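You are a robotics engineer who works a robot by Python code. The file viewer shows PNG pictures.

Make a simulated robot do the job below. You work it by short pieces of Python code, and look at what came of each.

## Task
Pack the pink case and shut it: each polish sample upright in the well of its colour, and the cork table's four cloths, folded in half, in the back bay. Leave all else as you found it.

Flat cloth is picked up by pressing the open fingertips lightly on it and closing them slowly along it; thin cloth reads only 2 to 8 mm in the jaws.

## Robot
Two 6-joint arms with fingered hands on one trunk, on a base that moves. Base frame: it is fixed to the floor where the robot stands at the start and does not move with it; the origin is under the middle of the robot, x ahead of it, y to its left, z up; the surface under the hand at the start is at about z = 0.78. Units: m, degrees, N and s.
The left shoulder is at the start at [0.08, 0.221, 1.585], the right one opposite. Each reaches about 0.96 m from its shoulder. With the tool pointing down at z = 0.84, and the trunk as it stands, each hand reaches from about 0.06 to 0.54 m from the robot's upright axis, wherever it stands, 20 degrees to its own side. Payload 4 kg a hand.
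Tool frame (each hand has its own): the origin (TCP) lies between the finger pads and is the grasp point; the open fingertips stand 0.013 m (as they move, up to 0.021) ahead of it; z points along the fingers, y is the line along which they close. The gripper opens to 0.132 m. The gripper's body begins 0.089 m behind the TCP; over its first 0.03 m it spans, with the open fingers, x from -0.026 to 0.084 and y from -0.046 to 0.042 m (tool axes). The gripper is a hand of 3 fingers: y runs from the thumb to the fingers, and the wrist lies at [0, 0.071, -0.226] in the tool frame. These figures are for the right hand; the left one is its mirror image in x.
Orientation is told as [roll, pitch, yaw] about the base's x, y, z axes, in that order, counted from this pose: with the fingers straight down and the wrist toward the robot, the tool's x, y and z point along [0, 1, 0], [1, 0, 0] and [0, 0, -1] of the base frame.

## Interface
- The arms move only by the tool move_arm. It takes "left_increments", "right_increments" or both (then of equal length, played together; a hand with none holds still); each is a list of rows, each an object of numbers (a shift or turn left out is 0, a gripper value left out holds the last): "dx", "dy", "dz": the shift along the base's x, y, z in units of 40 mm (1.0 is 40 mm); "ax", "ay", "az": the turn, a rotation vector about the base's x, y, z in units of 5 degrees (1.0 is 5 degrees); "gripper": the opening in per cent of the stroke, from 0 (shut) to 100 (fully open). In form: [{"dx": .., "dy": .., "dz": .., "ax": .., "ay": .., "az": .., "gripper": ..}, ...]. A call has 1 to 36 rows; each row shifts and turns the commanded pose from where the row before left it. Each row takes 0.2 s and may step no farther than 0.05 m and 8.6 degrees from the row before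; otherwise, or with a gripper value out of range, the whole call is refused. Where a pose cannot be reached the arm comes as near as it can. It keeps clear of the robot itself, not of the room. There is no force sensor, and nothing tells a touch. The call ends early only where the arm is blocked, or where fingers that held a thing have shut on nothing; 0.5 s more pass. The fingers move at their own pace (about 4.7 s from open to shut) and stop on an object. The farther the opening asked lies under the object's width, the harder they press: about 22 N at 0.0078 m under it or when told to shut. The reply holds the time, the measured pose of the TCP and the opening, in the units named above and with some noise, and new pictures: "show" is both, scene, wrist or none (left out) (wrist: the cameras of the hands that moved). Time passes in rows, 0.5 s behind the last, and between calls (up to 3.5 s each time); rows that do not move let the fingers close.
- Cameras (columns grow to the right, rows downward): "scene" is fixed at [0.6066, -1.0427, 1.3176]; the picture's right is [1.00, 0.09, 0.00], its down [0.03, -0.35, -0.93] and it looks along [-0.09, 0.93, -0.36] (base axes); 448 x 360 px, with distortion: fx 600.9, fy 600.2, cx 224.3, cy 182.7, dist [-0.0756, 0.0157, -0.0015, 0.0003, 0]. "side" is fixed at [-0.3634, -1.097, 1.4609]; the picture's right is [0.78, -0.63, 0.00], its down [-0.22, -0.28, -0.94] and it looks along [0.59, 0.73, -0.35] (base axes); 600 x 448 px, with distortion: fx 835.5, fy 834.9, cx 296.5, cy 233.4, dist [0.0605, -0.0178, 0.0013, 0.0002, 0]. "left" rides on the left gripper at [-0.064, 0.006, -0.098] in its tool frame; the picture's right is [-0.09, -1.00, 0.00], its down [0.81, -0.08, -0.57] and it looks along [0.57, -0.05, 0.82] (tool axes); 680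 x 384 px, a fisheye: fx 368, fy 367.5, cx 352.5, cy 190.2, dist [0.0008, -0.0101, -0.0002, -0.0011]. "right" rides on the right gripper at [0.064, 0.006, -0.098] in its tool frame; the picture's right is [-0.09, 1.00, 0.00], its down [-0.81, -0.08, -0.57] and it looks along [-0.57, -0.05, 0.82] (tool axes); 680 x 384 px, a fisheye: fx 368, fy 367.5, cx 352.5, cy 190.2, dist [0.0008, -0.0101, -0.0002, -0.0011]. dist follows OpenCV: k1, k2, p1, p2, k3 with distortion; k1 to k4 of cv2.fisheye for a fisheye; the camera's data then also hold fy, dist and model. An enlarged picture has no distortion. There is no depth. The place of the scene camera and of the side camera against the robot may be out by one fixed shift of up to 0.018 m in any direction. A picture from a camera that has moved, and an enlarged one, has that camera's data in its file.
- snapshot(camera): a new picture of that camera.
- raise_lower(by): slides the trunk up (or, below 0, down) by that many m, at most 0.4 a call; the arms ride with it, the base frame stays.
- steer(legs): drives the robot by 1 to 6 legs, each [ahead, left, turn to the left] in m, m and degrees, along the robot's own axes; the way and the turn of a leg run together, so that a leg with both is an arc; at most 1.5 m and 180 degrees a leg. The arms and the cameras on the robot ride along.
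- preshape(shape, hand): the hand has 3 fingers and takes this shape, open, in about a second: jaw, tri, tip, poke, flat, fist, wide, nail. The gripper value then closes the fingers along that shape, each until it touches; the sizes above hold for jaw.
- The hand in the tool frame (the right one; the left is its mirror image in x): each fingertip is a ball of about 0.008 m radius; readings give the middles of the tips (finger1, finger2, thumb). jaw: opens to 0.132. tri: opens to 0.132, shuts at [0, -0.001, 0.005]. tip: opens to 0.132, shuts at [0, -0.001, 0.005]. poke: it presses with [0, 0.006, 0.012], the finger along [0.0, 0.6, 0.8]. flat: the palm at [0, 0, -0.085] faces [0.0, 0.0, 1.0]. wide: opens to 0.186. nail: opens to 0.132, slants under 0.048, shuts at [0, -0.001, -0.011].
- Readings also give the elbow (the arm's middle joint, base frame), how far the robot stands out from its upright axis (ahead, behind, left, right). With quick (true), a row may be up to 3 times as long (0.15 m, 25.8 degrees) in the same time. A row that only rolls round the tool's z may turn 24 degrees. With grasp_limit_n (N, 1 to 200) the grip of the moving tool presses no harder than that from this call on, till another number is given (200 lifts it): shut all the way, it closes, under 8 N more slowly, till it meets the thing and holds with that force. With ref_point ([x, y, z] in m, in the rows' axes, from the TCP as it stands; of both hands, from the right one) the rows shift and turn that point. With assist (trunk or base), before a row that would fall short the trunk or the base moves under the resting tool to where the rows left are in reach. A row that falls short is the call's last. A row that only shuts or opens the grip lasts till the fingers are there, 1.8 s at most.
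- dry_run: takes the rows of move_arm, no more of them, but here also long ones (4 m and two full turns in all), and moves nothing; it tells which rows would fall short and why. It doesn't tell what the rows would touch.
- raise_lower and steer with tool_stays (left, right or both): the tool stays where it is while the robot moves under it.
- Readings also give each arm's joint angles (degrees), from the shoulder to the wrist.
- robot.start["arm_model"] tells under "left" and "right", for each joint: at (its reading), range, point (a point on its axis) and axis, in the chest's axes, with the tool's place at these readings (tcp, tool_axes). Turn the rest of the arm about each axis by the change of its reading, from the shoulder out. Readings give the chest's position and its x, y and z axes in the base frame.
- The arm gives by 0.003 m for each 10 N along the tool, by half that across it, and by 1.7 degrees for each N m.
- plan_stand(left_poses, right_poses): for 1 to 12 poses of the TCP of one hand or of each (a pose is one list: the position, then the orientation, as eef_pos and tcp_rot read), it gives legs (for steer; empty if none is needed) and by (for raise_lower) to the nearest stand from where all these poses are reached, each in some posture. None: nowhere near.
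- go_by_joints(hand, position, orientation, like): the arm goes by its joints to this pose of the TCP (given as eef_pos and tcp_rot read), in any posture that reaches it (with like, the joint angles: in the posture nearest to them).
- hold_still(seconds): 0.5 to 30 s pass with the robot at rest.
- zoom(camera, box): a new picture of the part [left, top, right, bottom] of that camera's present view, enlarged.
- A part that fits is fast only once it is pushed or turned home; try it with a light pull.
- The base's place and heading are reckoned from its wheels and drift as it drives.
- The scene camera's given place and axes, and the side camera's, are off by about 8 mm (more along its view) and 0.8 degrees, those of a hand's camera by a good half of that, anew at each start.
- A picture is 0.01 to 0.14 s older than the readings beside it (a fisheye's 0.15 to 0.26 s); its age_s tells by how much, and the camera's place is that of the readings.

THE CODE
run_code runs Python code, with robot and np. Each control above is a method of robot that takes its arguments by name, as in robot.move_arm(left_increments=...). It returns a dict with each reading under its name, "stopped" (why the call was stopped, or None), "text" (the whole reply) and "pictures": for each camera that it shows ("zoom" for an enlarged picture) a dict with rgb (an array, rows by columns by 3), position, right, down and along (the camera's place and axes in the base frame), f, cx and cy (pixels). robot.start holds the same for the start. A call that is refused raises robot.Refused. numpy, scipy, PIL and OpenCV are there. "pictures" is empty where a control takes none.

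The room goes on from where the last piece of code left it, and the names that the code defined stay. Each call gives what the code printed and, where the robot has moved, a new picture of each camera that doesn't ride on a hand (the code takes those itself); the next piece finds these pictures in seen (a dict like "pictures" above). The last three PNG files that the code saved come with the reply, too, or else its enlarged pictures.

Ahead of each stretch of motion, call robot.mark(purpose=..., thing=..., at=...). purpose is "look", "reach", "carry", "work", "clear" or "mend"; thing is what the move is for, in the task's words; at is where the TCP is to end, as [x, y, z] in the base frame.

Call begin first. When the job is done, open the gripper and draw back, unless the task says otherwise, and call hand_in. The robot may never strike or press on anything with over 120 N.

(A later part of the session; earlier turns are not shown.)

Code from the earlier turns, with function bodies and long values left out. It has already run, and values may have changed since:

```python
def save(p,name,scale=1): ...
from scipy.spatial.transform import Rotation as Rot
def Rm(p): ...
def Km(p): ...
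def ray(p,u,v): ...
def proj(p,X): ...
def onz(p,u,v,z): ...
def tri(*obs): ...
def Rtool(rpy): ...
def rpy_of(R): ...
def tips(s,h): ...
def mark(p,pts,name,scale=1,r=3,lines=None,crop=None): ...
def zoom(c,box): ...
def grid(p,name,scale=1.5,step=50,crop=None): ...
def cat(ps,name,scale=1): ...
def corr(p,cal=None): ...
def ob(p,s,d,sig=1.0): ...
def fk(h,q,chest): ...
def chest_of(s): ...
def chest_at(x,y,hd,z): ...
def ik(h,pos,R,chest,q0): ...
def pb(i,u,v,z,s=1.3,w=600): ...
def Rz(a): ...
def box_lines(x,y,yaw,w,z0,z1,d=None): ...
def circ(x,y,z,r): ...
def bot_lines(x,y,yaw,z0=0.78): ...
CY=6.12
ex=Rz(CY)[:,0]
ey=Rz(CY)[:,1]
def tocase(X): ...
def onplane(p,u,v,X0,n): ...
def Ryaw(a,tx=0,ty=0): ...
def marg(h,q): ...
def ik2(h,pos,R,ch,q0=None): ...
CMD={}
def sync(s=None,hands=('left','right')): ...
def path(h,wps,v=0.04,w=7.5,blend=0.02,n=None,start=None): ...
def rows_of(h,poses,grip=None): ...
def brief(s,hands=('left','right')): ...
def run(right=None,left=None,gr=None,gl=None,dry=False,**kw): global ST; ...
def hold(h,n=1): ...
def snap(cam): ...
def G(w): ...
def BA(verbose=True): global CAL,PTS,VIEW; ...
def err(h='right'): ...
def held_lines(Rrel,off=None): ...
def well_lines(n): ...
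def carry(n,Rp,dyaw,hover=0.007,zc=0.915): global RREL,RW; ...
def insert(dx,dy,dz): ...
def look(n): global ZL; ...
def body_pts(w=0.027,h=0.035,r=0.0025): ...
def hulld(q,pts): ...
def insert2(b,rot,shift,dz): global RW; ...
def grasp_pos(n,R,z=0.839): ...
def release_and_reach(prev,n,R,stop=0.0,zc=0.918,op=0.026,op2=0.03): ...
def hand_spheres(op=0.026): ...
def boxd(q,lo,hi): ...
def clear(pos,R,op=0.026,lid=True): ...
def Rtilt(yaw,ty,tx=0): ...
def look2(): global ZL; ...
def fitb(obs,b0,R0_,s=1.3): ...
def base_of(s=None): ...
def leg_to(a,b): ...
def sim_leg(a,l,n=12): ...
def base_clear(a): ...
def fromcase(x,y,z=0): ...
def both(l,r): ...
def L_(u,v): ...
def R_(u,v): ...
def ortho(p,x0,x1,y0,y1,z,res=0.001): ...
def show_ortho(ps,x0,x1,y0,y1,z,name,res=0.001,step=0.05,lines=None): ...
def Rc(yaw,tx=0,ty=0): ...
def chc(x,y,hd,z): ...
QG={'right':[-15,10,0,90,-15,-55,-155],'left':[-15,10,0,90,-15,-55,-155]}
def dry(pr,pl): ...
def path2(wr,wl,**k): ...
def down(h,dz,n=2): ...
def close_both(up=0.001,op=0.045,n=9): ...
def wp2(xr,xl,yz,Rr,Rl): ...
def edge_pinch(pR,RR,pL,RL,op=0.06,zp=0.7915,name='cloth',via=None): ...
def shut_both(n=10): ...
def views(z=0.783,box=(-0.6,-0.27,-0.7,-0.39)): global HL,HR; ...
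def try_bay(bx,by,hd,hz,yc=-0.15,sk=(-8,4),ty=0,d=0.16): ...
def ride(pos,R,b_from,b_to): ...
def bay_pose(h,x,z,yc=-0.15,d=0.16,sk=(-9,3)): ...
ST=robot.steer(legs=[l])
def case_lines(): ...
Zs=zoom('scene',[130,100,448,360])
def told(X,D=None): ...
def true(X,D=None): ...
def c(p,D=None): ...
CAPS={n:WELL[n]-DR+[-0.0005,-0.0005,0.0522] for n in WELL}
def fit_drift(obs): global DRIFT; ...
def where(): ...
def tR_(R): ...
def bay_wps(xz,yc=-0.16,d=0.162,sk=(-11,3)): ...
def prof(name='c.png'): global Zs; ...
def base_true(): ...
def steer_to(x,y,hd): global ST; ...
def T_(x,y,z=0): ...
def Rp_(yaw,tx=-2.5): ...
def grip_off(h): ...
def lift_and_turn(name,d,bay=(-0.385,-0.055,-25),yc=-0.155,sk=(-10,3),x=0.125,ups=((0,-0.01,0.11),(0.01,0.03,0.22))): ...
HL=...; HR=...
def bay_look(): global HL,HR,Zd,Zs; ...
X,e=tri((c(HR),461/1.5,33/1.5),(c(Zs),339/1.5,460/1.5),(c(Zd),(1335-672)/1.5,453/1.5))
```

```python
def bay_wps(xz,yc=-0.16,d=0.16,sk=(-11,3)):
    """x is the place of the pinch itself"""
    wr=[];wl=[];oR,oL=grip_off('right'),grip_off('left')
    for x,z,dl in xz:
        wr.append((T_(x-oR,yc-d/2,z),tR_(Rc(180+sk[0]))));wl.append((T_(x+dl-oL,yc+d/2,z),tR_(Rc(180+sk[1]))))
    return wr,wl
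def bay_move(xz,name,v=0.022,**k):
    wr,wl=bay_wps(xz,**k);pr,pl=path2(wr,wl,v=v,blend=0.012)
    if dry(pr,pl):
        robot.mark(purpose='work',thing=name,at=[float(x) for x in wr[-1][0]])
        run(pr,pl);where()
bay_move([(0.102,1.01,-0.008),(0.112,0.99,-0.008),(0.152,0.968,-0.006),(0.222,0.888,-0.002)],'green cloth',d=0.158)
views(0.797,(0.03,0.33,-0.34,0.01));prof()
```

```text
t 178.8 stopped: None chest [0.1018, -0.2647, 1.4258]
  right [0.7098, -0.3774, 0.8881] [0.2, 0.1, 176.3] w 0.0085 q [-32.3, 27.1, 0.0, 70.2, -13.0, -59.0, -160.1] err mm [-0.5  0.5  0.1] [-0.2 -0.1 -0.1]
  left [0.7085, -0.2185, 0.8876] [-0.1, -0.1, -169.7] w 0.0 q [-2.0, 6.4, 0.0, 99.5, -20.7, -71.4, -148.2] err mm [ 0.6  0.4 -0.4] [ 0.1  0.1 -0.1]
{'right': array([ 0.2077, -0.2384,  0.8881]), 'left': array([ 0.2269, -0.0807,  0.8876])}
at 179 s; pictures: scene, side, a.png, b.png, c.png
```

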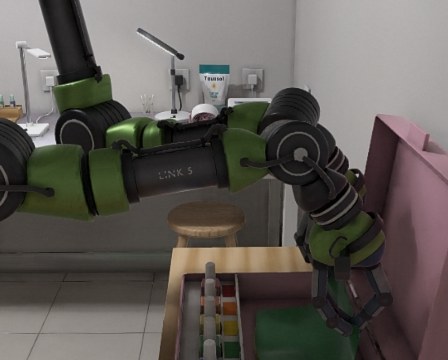

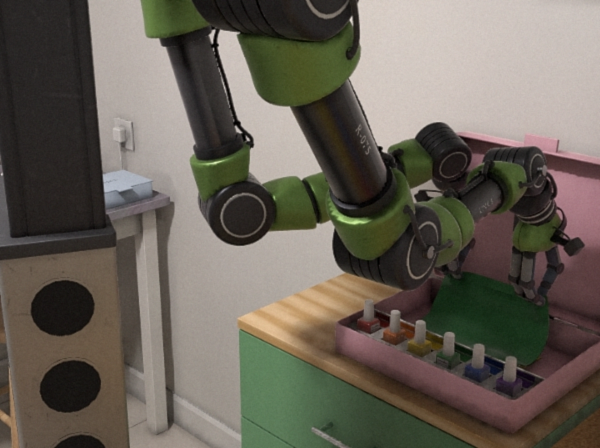

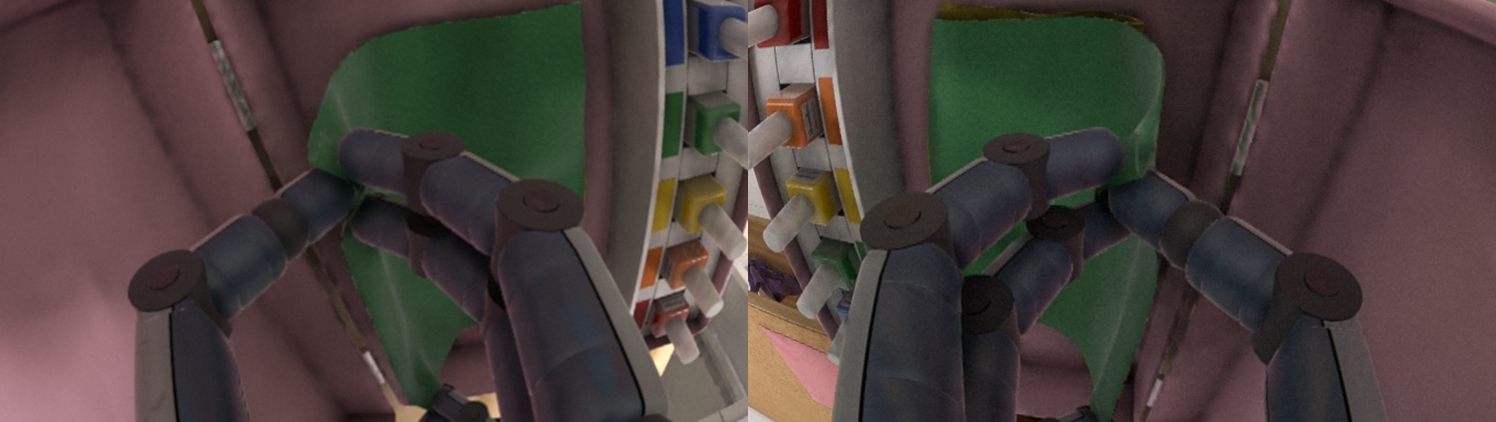

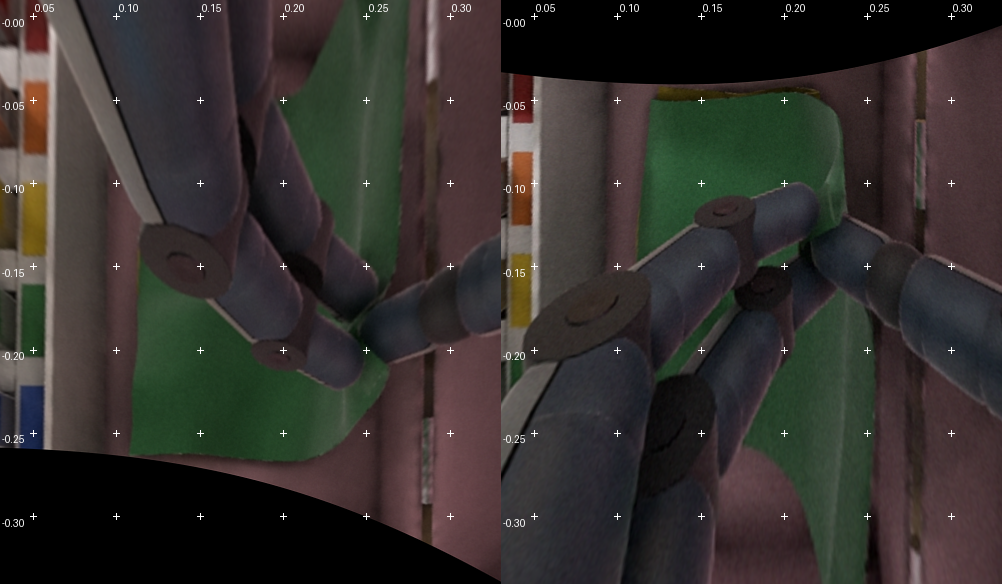

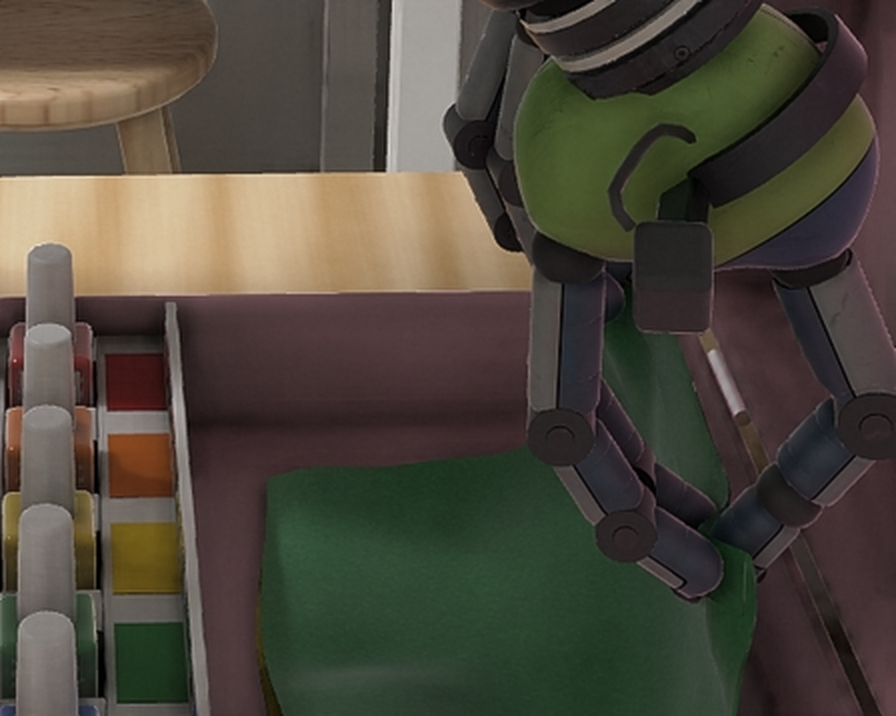

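```python
bay_move([(0.19,0.875,0.004),(0.155,0.85,0.008),(0.134,0.828,0.010)],'green cloth',v=0.018,d=0.158,yc=-0.157)
views(0.803,(0.03,0.33,-0.34,0.01));prof()
```

```text
t 180.7 stopped: None chest [0.1007, -0.2647, 1.4258]
  right [0.6228, -0.3859, 0.8281] [0.2, 0.1, 176.3] w 0.0085 q [-33.8, 12.7, 0.0, 81.3, -14.5, -56.2, -157.6] err mm [-0.1  0.4  0.1] [-0.2 -0.1 -0.1]
  left [0.6331, -0.2255, 0.8278] [-0.1, 0.0, -169.7] w 0.0 q [-7.4, -4.4, 0.0, 101.6, -25.0, -65.4, -139.4] err mm [ 1.   0.2 -0.2] [ 0.1  0.  -0.1]
{'right': array([ 0.1203, -0.2356,  0.8281]), 'left': array([ 0.1513, -0.0779,  0.8278])}
at 181 s; pictures: scene, side, a.png, b.png, c.png
```

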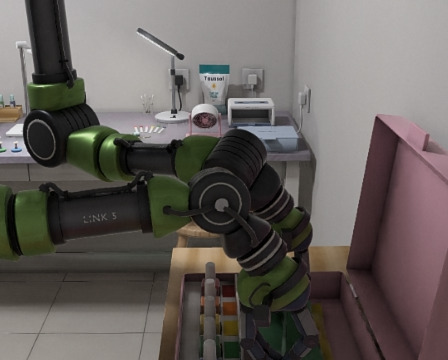

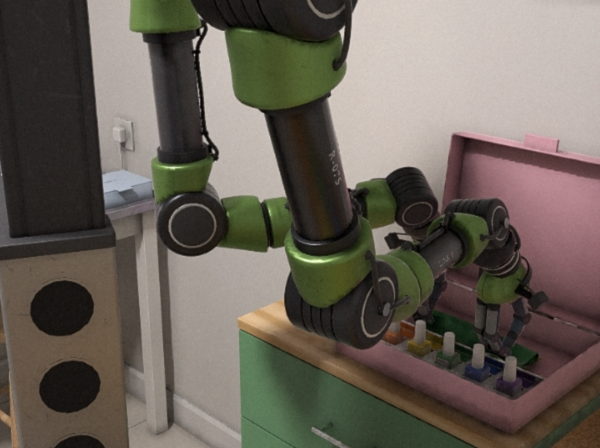

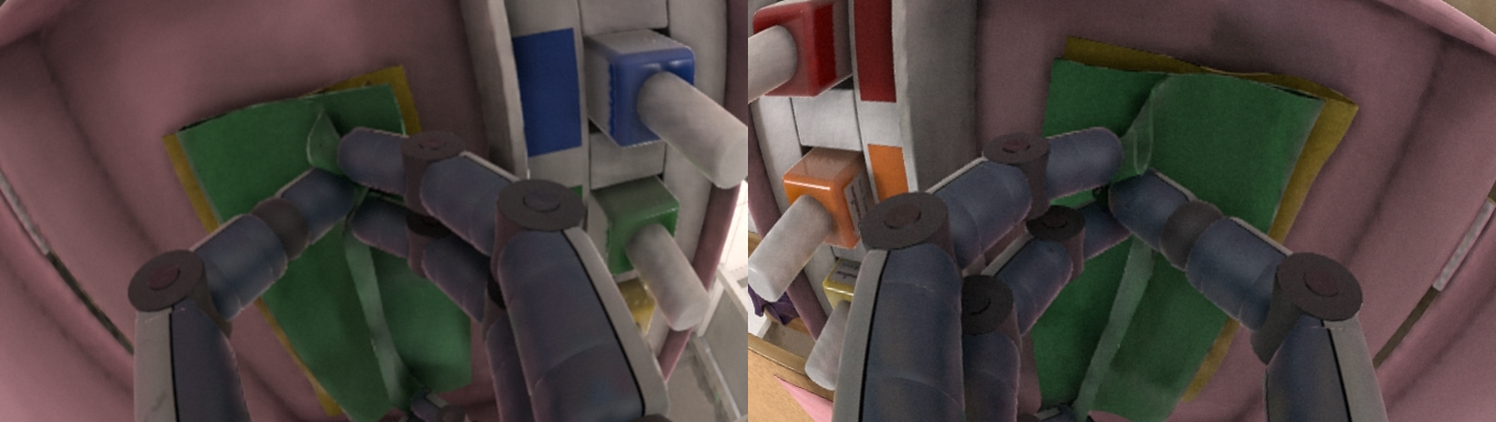

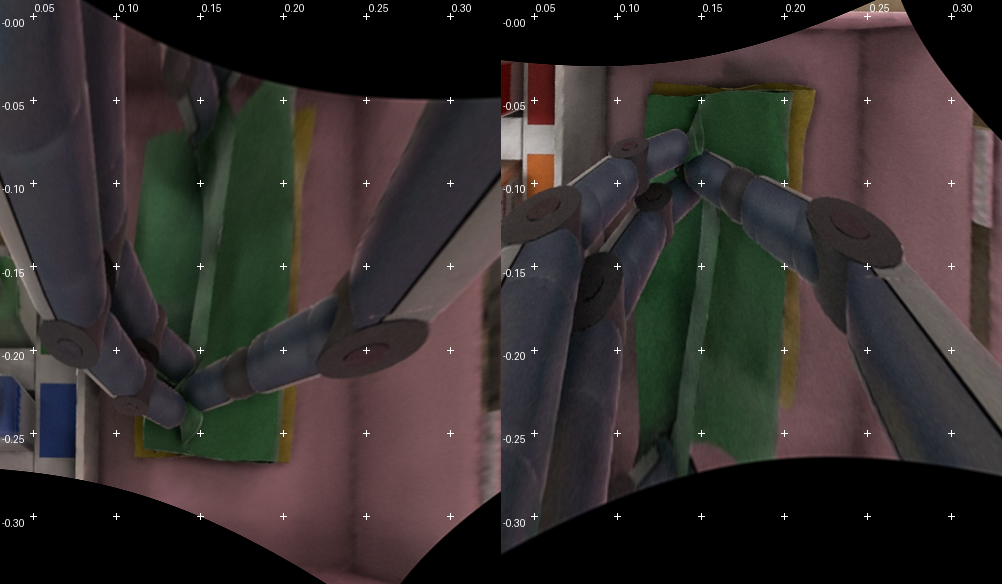

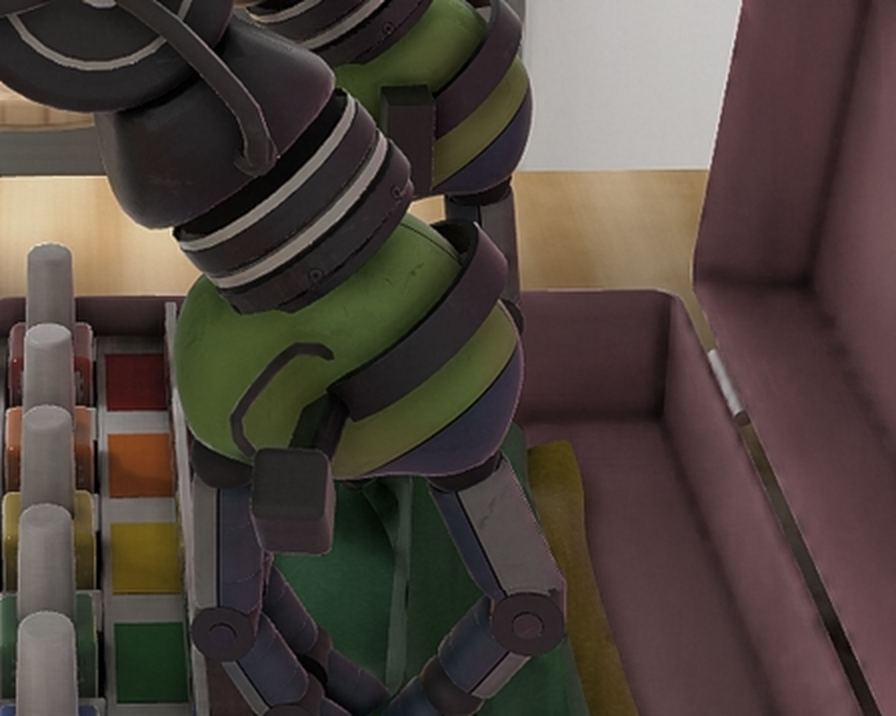

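```python
Zq=zoom('side',[440,300,560,390]);save(Zq,'a.png',1.5)
Z_=zoom('right',[130,20,400,200]);Z2_=zoom('left',[250,10,580,200]);cat([Z_,Z2_],'b.png')
print('fold left',[(tocase(X),e) for X,e in [tri((c(HL),(1322-748)/1.1,99/1.1),(c(Zs),521/2,424/2))]])
```

```text
fold left [(array([ 0.2031, -0.0437,  0.8065]), [0.0012, 0.0012])]
at 181 s; pictures: a.png, b.png
```

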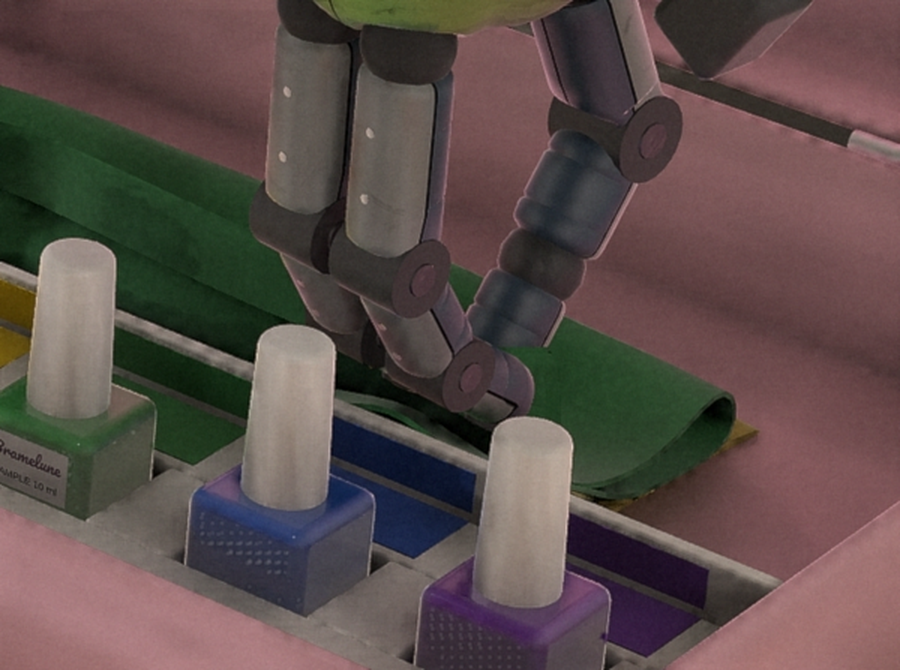

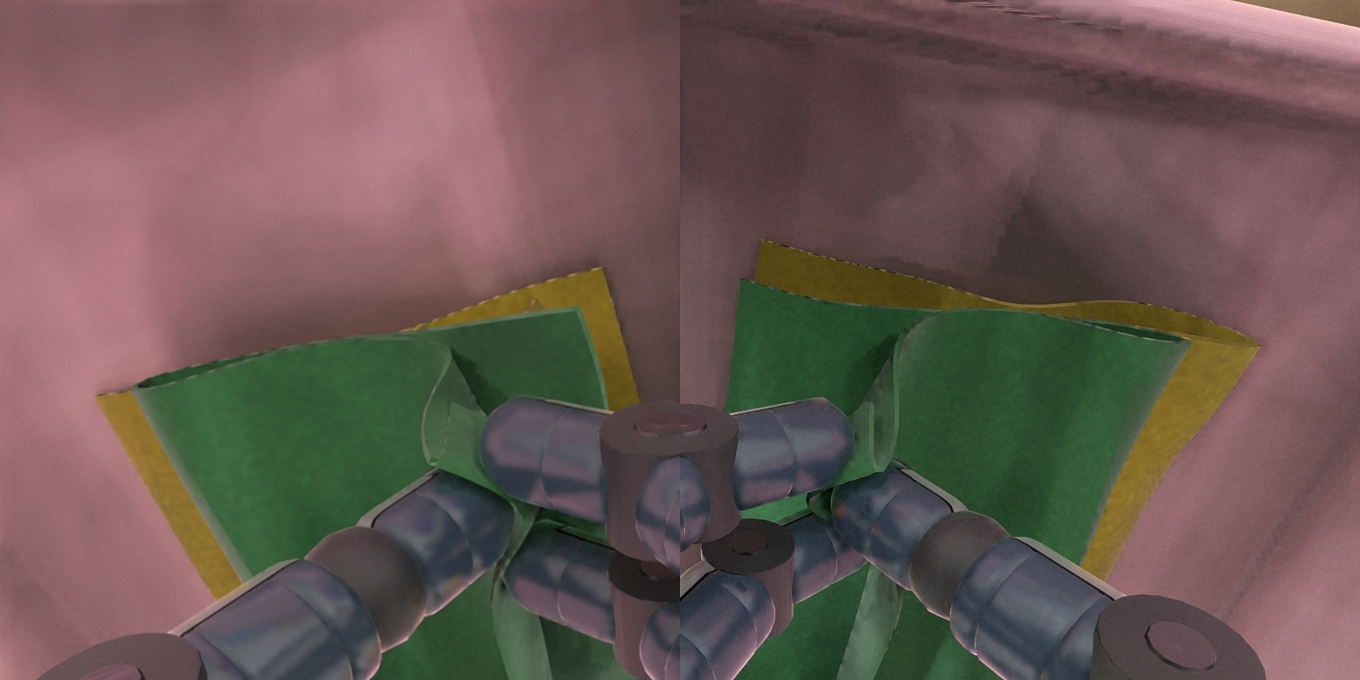

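```python
def bay_release(name,back=(0.014,0.002),z1=0.96,x1=0.13):
    ps={}
    for h,bk in zip(('right','left'),back):
        p,R=CMD[h];ps[h]=[(p+f*(bk*ex+[0,0,0.008]),R) for f in(0.15,0.45,0.75,1,1)]
    robot.mark(purpose='clear',thing=name,at=[float(v_) for v_ in T_(x1,-0.25,z1)])
    run(ps['right'],ps['left'],gr={0:G(0.028)},gl={0:G(0.028)})
def bay_out(z1=0.96,x1=0.13,yc=-0.165,d=0.17,sk=(-14,-4),op=0.06):
    wr=[(CMD['right'][0]+[0,0,0.045],CMD['right'][1]),(T_(x1,yc-d/2,z1),tR_(Rc(180+sk[0])))]
    wl=[(CMD['left'][0]+[0,0,0.045],CMD['left'][1]),(T_(x1,yc+d/2,z1),tR_(Rc(180+sk[1])))]
    pr,pl=path2(wr,wl,v=0.03)
    if dry(pr,pl): run(pr,pl,gr={3:G(op)},gl={3:G(op)})
bay_release('green cloth')
bay_out(sk=(-12,4))
views(0.80,(0.03,0.33,-0.34,0.01));prof()
```

```text
t 182.2 stopped: None chest [0.1007, -0.2647, 1.4258]
  right [0.6369, -0.3844, 0.8363] [0.2, 0.1, 176.3] w 0.0289 q [-33.5, 14.9, 0.0, 79.6, -14.2, -56.7, -158.0] err mm [0.1 0.4 0.3] [-0.2 -0.1 -0.1]
  left [0.6349, -0.225, 0.8361] [-0.1, -0.1, -169.7] w 0.0289 q [-7.2, -4.2, 0.0, 102.8, -24.7, -66.6, -140.2] err mm [0.8 0.5 0.1] [ 0.1  0.1 -0.1]
t 183.9 stopped: None chest [0.1009, -0.2647, 1.4258]
  right [0.6342, -0.3988, 0.9601] [0.1, -0.1, 175.4] w 0.0596 q [-32.0, 16.9, 0.0, 97.9, -11.7, -76.4, -163.5] err mm [-0.   0.1  0.1] [-0.1  0.1 -0. ]
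  left [0.6126, -0.2295, 0.9602] [0.1, 0.1, -168.7] w 0.0596 q [-9.7, -2.7, 0.0, 122.5, -24.5, -87.1, -146.0] err mm [0.3 0.8 0.2] [-0.1 -0.1 -0.1]
at 184 s; pictures: scene, side, a.png, b.png, c.png
```

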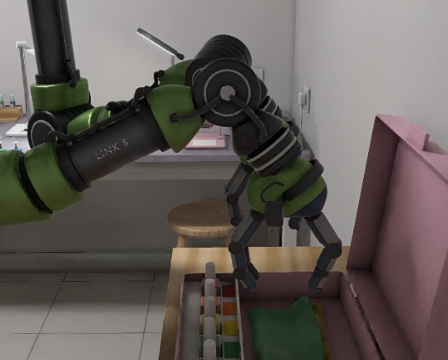

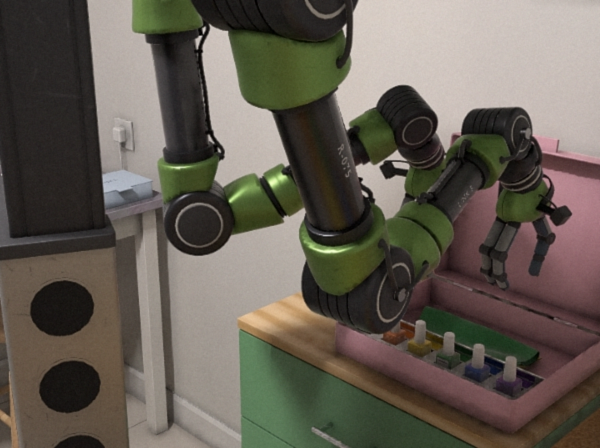

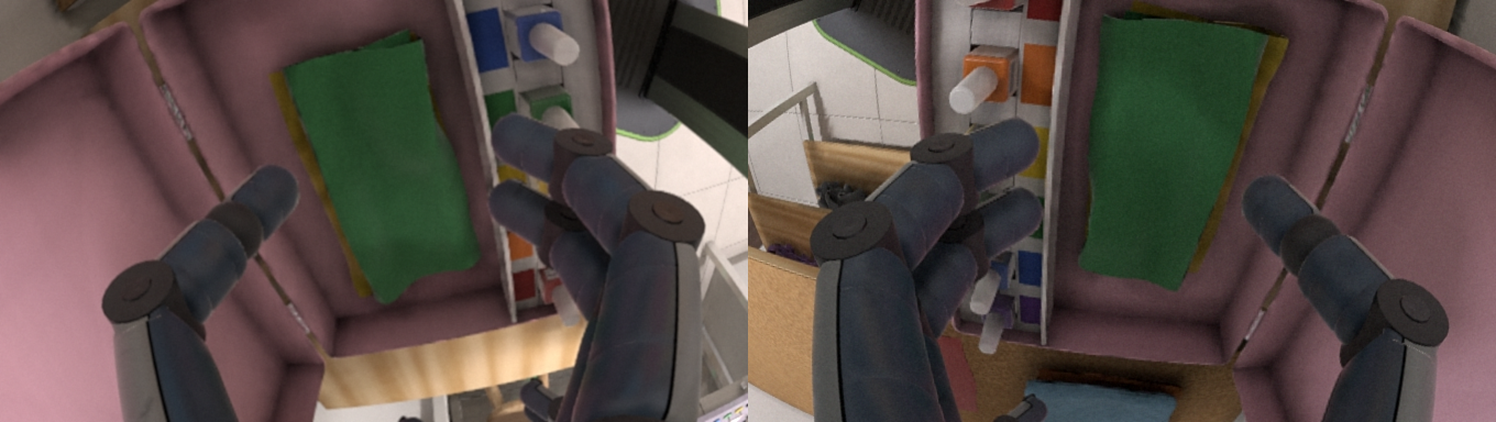

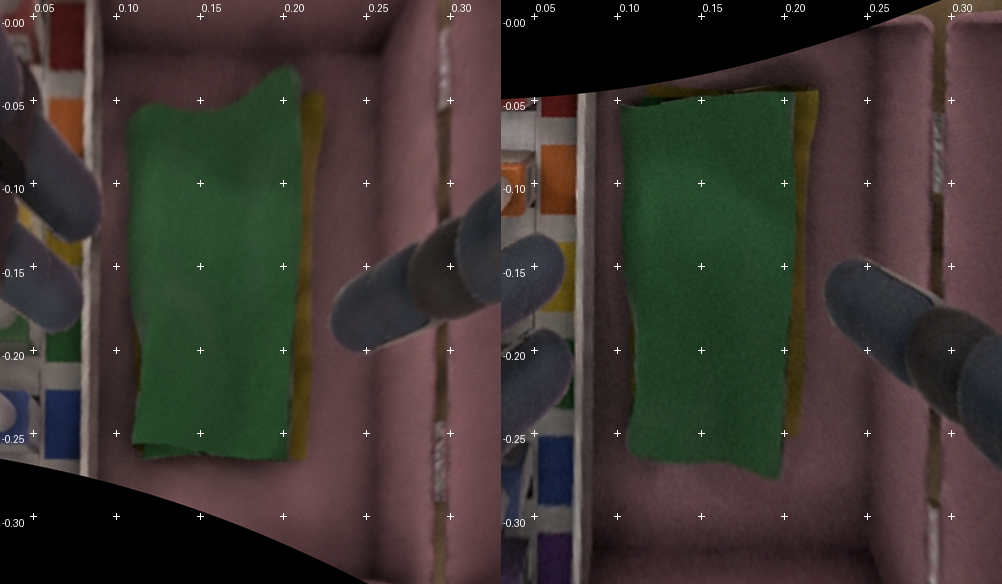

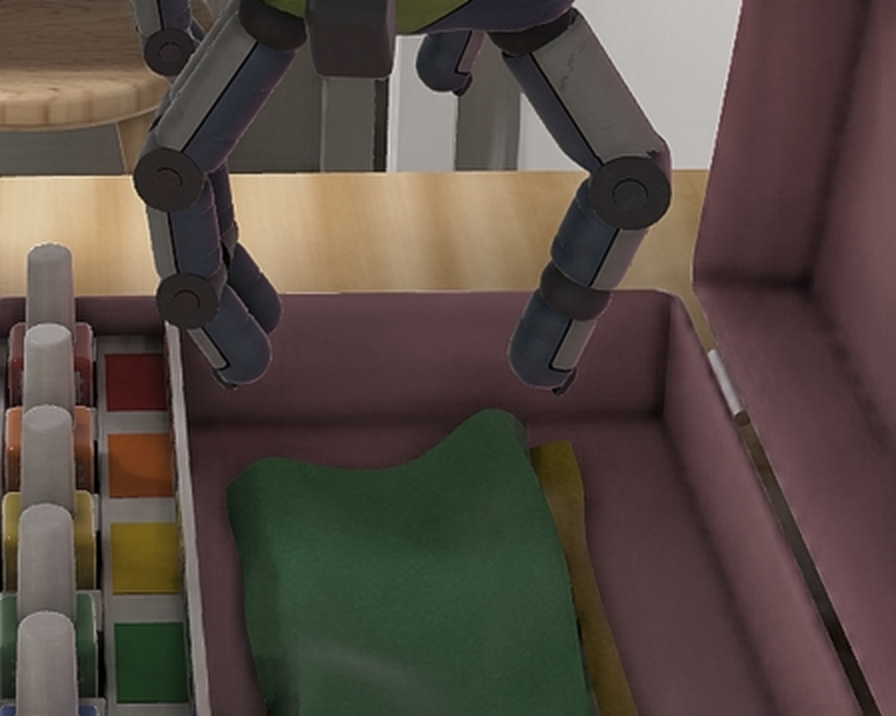

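```python
def Rq(yaw,tx=-2.5,ty=0): return Rc(yaw)@Rot.from_euler('xy',[tx,ty],degrees=True).as_matrix()
for nm,xr,xl,y in [('red',-0.212,-0.058,-0.44),('blue',-0.21,-0.052,-0.72)]:
  for bx,by,hd,hz in ([(-0.385,-0.05,-70,1.426),(-0.345,-0.04,-85,1.426),(-0.335,-0.03,-90,1.426),(-0.335,0.02,-90,1.426)] if nm=='red' else [(-0.335,-0.085,-90,1.426),(-0.335,-0.085,-90,1.36),(-0.385,-0.05,-90,1.3),(-0.34,-0.06,-90,1.33)]):
    ch=chc(bx,by,hd,hz);print(nm,bx,by,hd,hz,base_clear(np.r_[fromcase(bx,by)[:2],hd+CY]))
    print('   R',ik('right',fromcase(xr,y,0.792),Rq(96),ch,QG['right']))
    for yaw in(102,108,114,120):
        print('   L',yaw,ik('left',fromcase(xl,y,0.792),Rq(yaw),ch,QG['left']),ik('left',fromcase(xl,y,0.9),Rq(yaw),ch,QG['left'])[1])
```

```text
red -0.385 -0.05 -70 1.426 (0.037, 0.04)
   R (array([ -42.3,    1.9,    0. ,   88.9,  -32.3,  -71. , -118.4]), 0.0)
   L 102 (array([ -10.1,   -5.9,    0. ,   96.9,   -7.3,  -53.5, -172. ]), 0.019) 0.0247
   L 108 (array([  -8. ,   -5.6,    0. ,   96.9,   -5.1,  -54.2, -172. ]), 0.0023) 0.0066
   L 114 (array([  -8.6,   -5.4,    0. ,   96.7,   -9.3,  -55. , -164.6]), 0.0) 0.0
   L 120 (array([  -9.6,   -5.1,    0. ,   96.4,  -14.2,  -56.4, -156.3]), 0.0) 0.0
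red -0.345 -0.04 -85 1.426 (0.031, 0.068)
   R (array([ -49.3,    5.9,    0. ,   84.1,  -29.6,  -66.2, -125.4]), 0.0)
   L 102 (array([   2.4,  -14.2,    0. ,  104.8,   -6.1,  -53.3, -172. ]), 0.0085) 0.0131
   L 108 (array([   3.2,  -14. ,    0. ,  104.7,   -7.4,  -54. , -167.9]), 0.0) 0.0
   L 114 (array([   2. ,  -13.8,    0. ,  104.5,  -12.5,  -55.3, -159.2]), 0.0) 0.0
   L 120 (array([   0.8,  -13.5,    0. ,  104.2,  -17.3,  -57.2, -150.8]), 0.0) 0.0
red -0.335 -0.03 -90 1.426 (0.03, 0.084)
   R (array([ -51. ,    8.4,    0. ,   81. ,  -28.4,  -64.1, -128.2]), 0.0)
   L 102 (array([   7.1,  -15.7,    0. ,  106. ,   -5.9,  -53.1, -172. ]), 0.0071) 0.0115
   L 108 (array([   7.6,  -15.5,    0. ,  106. ,   -7.8,  -53.8, -167.1]), 0.0) 0.0
   L 114 (array([   6.4,  -15.3,    0. ,  105.8,  -13. ,  -55.2, -158.4]), 0.0) 0.0
   L 120 (array([   5.2,  -15. ,    0. ,  105.5,  -17.8,  -57.1, -150. ]), 0.0) 0.0
red -0.335 0.02 -90 1.426 (0.03, 0.134)
   R (array([ -46.2,   13.9,    0. ,   73.7,  -26.8,  -60.3, -132.1]), 0.0)
   L 102 (array([   6.6,   -8.2,    0. ,   99.4,   -5.5,  -54.1, -172. ]), 0.0048) 0.0093
   L 108 (array([   6.5,   -8. ,    0. ,   99.3,   -8.6,  -54.8, -165.9]), 0.0) 0.0
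   L 114 (array([   5.4,   -7.8,    0. ,   99.1,  -13.5,  -56.2, -157.4]), 0.0) 0.0
   L 120 (array([   4.4,   -7.4,    0. ,   98.7,  -18.1,  -58.1, -149.4]), 0.0) 0.0
blue -0.335 -0.085 -90 1.426 (0.03, 0.029)
   R (array([ -34.2,   49.9,    0. ,   12.1,  -32.9,  -31.5, -128.1]), 0.0052)
   L 102 (array([   5.6,   20.1,    0. ,   64.8,   -5.3,  -47.8, -171.4]), 0.0) 0.0033
   L 108 (array([   4.9,   20.3,    0. ,   64.5,  -10.6,  -48.7, -162.5]), 0.0) 0.0
   L 114 (array([   4.2,   20.6,    0. ,   64. ,  -15.6,  -50. , -153.9]), 0.0) 0.0
   L 120 (array([   3.6,   21.1,    0. ,   63.3,  -20.2,  -51.8, -145.7]), 0.0) 0.0
blue -0.335 -0.085 -90 1.36 (0.03, 0.029)
   R (array([ -34.2,   39.4,    0. ,   44.2,  -21.4,  -51.7, -143.2]), 0.0)
   L 102 (array([   5.5,   19. ,    0. ,   77.5,   -5. ,  -59.4, -172. ]), 0.0015) 0.0062
   L 108 (array([   4.9,   19.2,    0. ,   77.2,   -9.2,  -60.1, -164.9]), 0.0) 0.0
   L 114 (array([   4.2,   19.5,    0. ,   76.8,  -13.6,  -61.3, -157.4]), 0.0) 0.0
   L 120 (array([   3.5,   19.9,    0. ,   76.2,  -17.8,  -62.9, -150.2]), 0.0) 0.0
blue -0.385 -0.05 -90 1.3 (0.08, 0.064)
   R (array([ -36.1,   56.2,    0. ,   22.4,  -24.2,  -47.8, -138.5]), 0.0)
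   L 102 (array([   9.1,   26.5,    0. ,   75.8,   -5.9,  -65. , -172. ]), 0.0175) 0.0222
   L 108 (array([   9.8,   26.7,    0. ,   75.8,   -5.5,  -65.5, -171.2]), 0.0) 0.0025
   L 114 (array([   9.2,   26.9,    0. ,   75.4,   -9.8,  -66.2, -164.2]), 0.0) 0.0
   L 120 (array([   8.5,   27.2,    0. ,   74.9,  -14. ,  -67.3, -157.2]), 0.0) 0.0
blue -0.34 -0.06 -90 1.33 (0.035, 0.054)
   R (array([ -33.3,   44.5,    0. ,   40. ,  -20.6,  -52.2, -144.7]), 0.0)
   L 102 (array([   5.6,   23.4,    0. ,   75.8,   -5.2,  -62.1, -172. ]), 0.0031) 0.0077
   L 108 (array([   5.2,   23.6,    0. ,   75.6,   -8.7,  -62.8, -165.8]), 0.0) 0.0
   L 114 (array([   4.5,   23.9,    0. ,   75.1,  -13.1,  -63.9, -158.5]), 0.0) 0.0
   L 120 (array([   3.9,   24.3,    0. ,   74.5,  -17.2,  -65.4, -151.5]), 0.0) 0.0
at 184 s; pictures: none, as the robot has not moved
```

```python
robot.mark(purpose='reach',thing='red cloth',at=[float(x) for x in T_(-0.22,-0.437,0.792)])
steer_to(-0.381,-0.052,-72)
HL=snap('left');HR=snap('right');cat([HR,HL],'a.png',1.1)
show_ortho([HR,HL],-0.3,0.08,-0.76,-0.33,0.781,'b.png',res=0.0006)
```

```text
leg [  0.003  -0.002 -45.645] clear [0.007 0.025]
t 186.5 stopped: None chest [0.1006, -0.2699, 1.4258]
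  left [0.4837, -0.6118, 0.9601] [0.1, 0.1, 145.7] w 0.0596 q [-9.7, -2.6, 0.0, 122.3, -24.5, -87.1, -146.0] err mm [0. 0. 0.] [0. 0. 0.]
  right [0.3775, -0.745, 0.96] [0.1, -0.1, 129.8] w 0.0596 q [-32.0, 16.9, 0.0, 97.8, -11.7, -76.3, -163.5] err mm [0. 0. 0.] [0. 0. 0.]
base [-0.3825 -0.0532] -72.00324077174177
{'right': array([-0.1693, -0.56  ,  0.96  ]), 'left': array([-0.0468, -0.4417,  0.9601])}
at 187 s; pictures: scene, side, a.png, b.png
```

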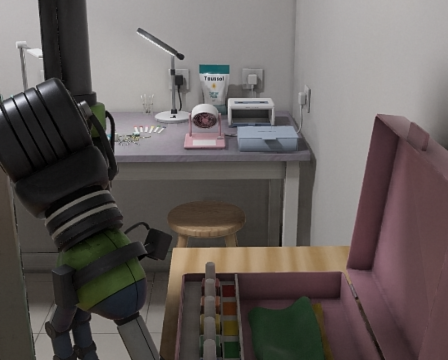

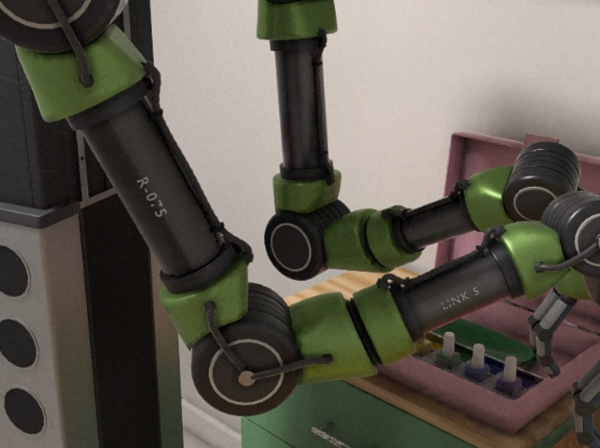

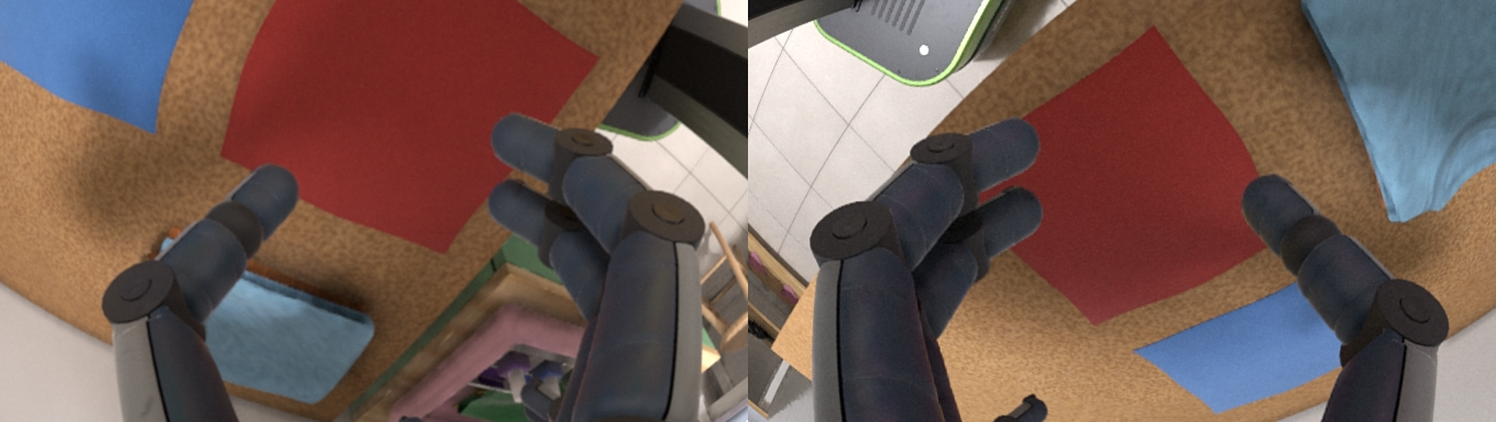

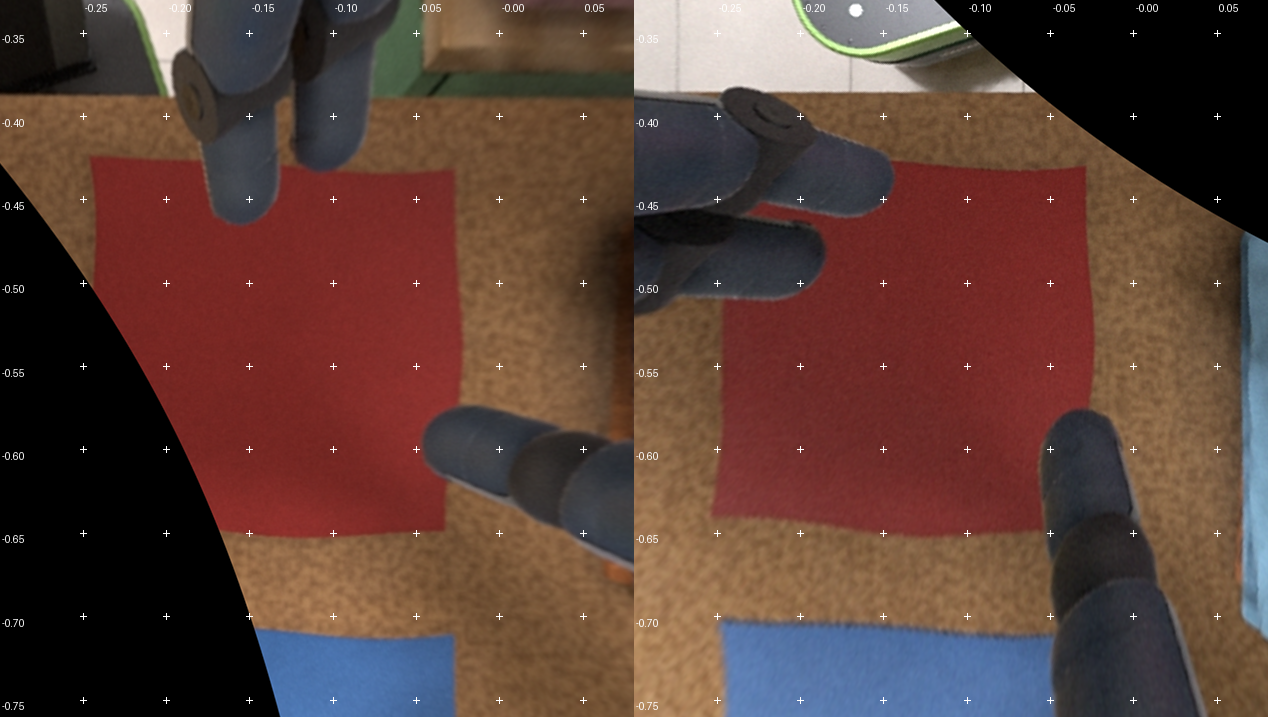

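```python
r_=edge_pinch(T_(-0.222,-0.434),Rp_(99),T_(-0.063,-0.443),Rp_(112),op=0.052,zp=0.792,name='red cloth')
if r_:
    views(0.781,(-0.3,0.03,-0.56,-0.35))
    print(ST['right_fingertips'],ST['left_fingertips'])
```

```text
t 189.1 stopped: None chest [0.0988, -0.2682, 1.426]
  right [0.309, -0.6278, 0.7957] [-0.2, -1.9, 106.3] w 0.0514 q [-44.3, -0.1, 0.0, 91.8, -31.8, -69.8, -121.2] err mm [ 0.  -1.   3.7] [-0.5 -0.4 -0.1]
  left [0.4677, -0.6161, 0.7948] [-0.1, -1.8, 119.4] w 0.0503 q [-7.2, -7.5, 0.0, 99.4, -8.6, -54.5, -166.2] err mm [-0.1 -0.9  2.8] [-0.6 -0.4 -0. ]
[[0.0118, 0.0338, 0.0045], [-0.0116, 0.0338, 0.0052], [-0.0005, -0.0332, 0.0036]] [[-0.0117, 0.033, 0.0053], [0.0127, 0.0329, 0.0055], [0.0004, -0.0344, 0.0045]]
at 189 s; pictures: scene, side, a.png, b.png
```

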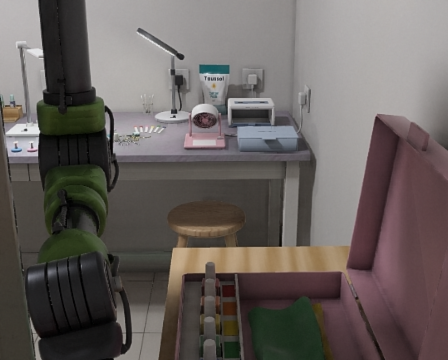

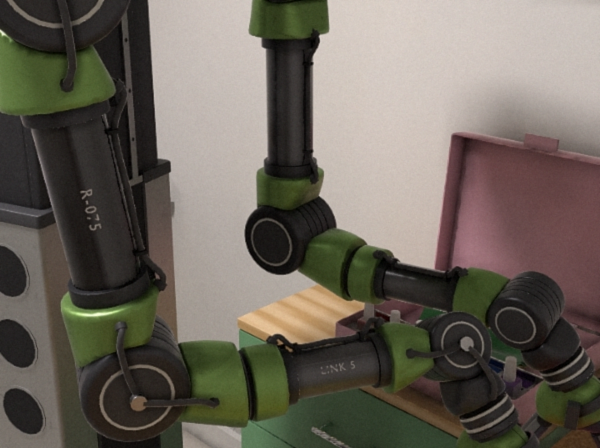

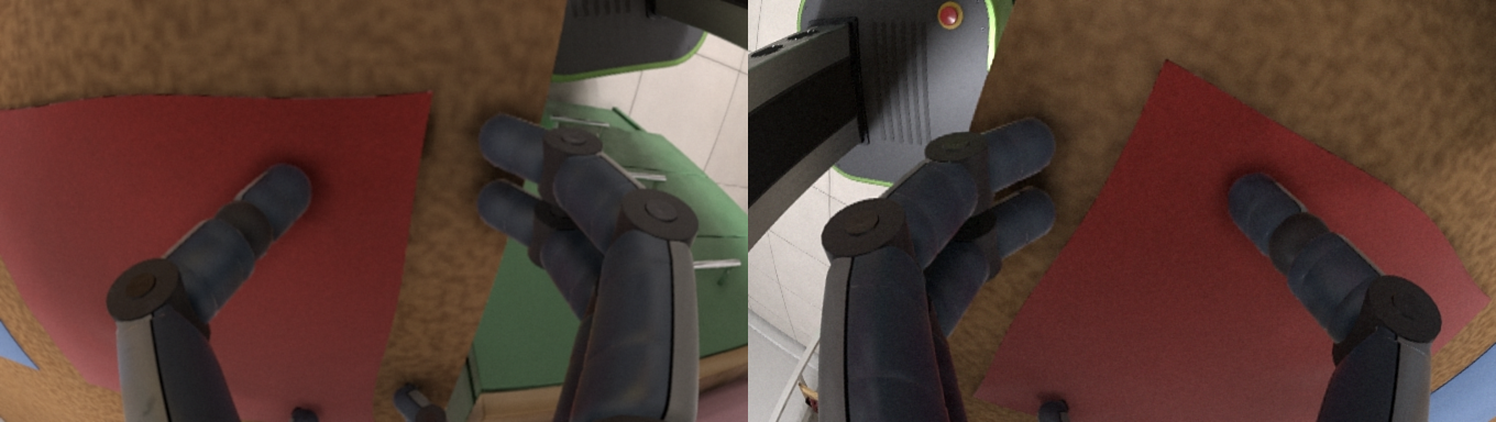

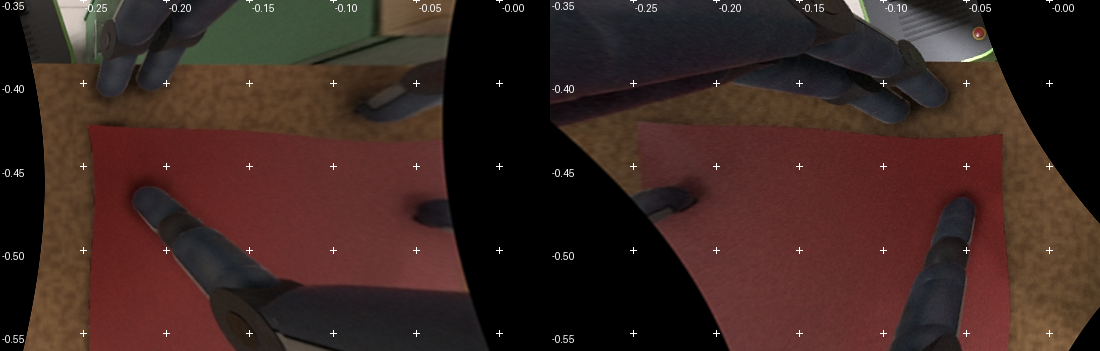

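```python
robot.mark(purpose='work',thing='red cloth',at=ST['right_eef_pos'])
shut_both(2)
views(0.781,(-0.3,0.03,-0.68,-0.35))
cat([zoom('right',[230,60,450,280]),zoom('left',[260,60,480,280])],'c.png')
```

```text
t 192.3 stopped: None chest [0.0992, -0.2687, 1.4259]
  right [0.3095, -0.6267, 0.7939] [-0.2, -2.4, 106.4] w 0.0089 q [-44.2, 0.1, 0.0, 91.5, -31.3, -69.8, -121.3] err mm [0.5 0.1 1.9] [-0.  -0.2 -0. ]
  left [0.4668, -0.6165, 0.7945] [0.2, -2.3, 119.4] w 0.007 q [-7.2, -7.3, 0.0, 99.3, -8.1, -55.0, -166.4] err mm [-1.  -1.3  2.5] [-0.3  0.1 -0. ]
[[0.0122, -0.0076, 0.0016], [-0.0119, -0.0077, 0.002], [-0.0005, -0.0202, 0.0012]] [[-0.012, -0.0019, 0.0041], [0.0126, -0.0078, 0.0006], [0.0001, -0.0186, 0.0016]]
at 192 s; pictures: scene, side, a.png, b.png, c.png
```

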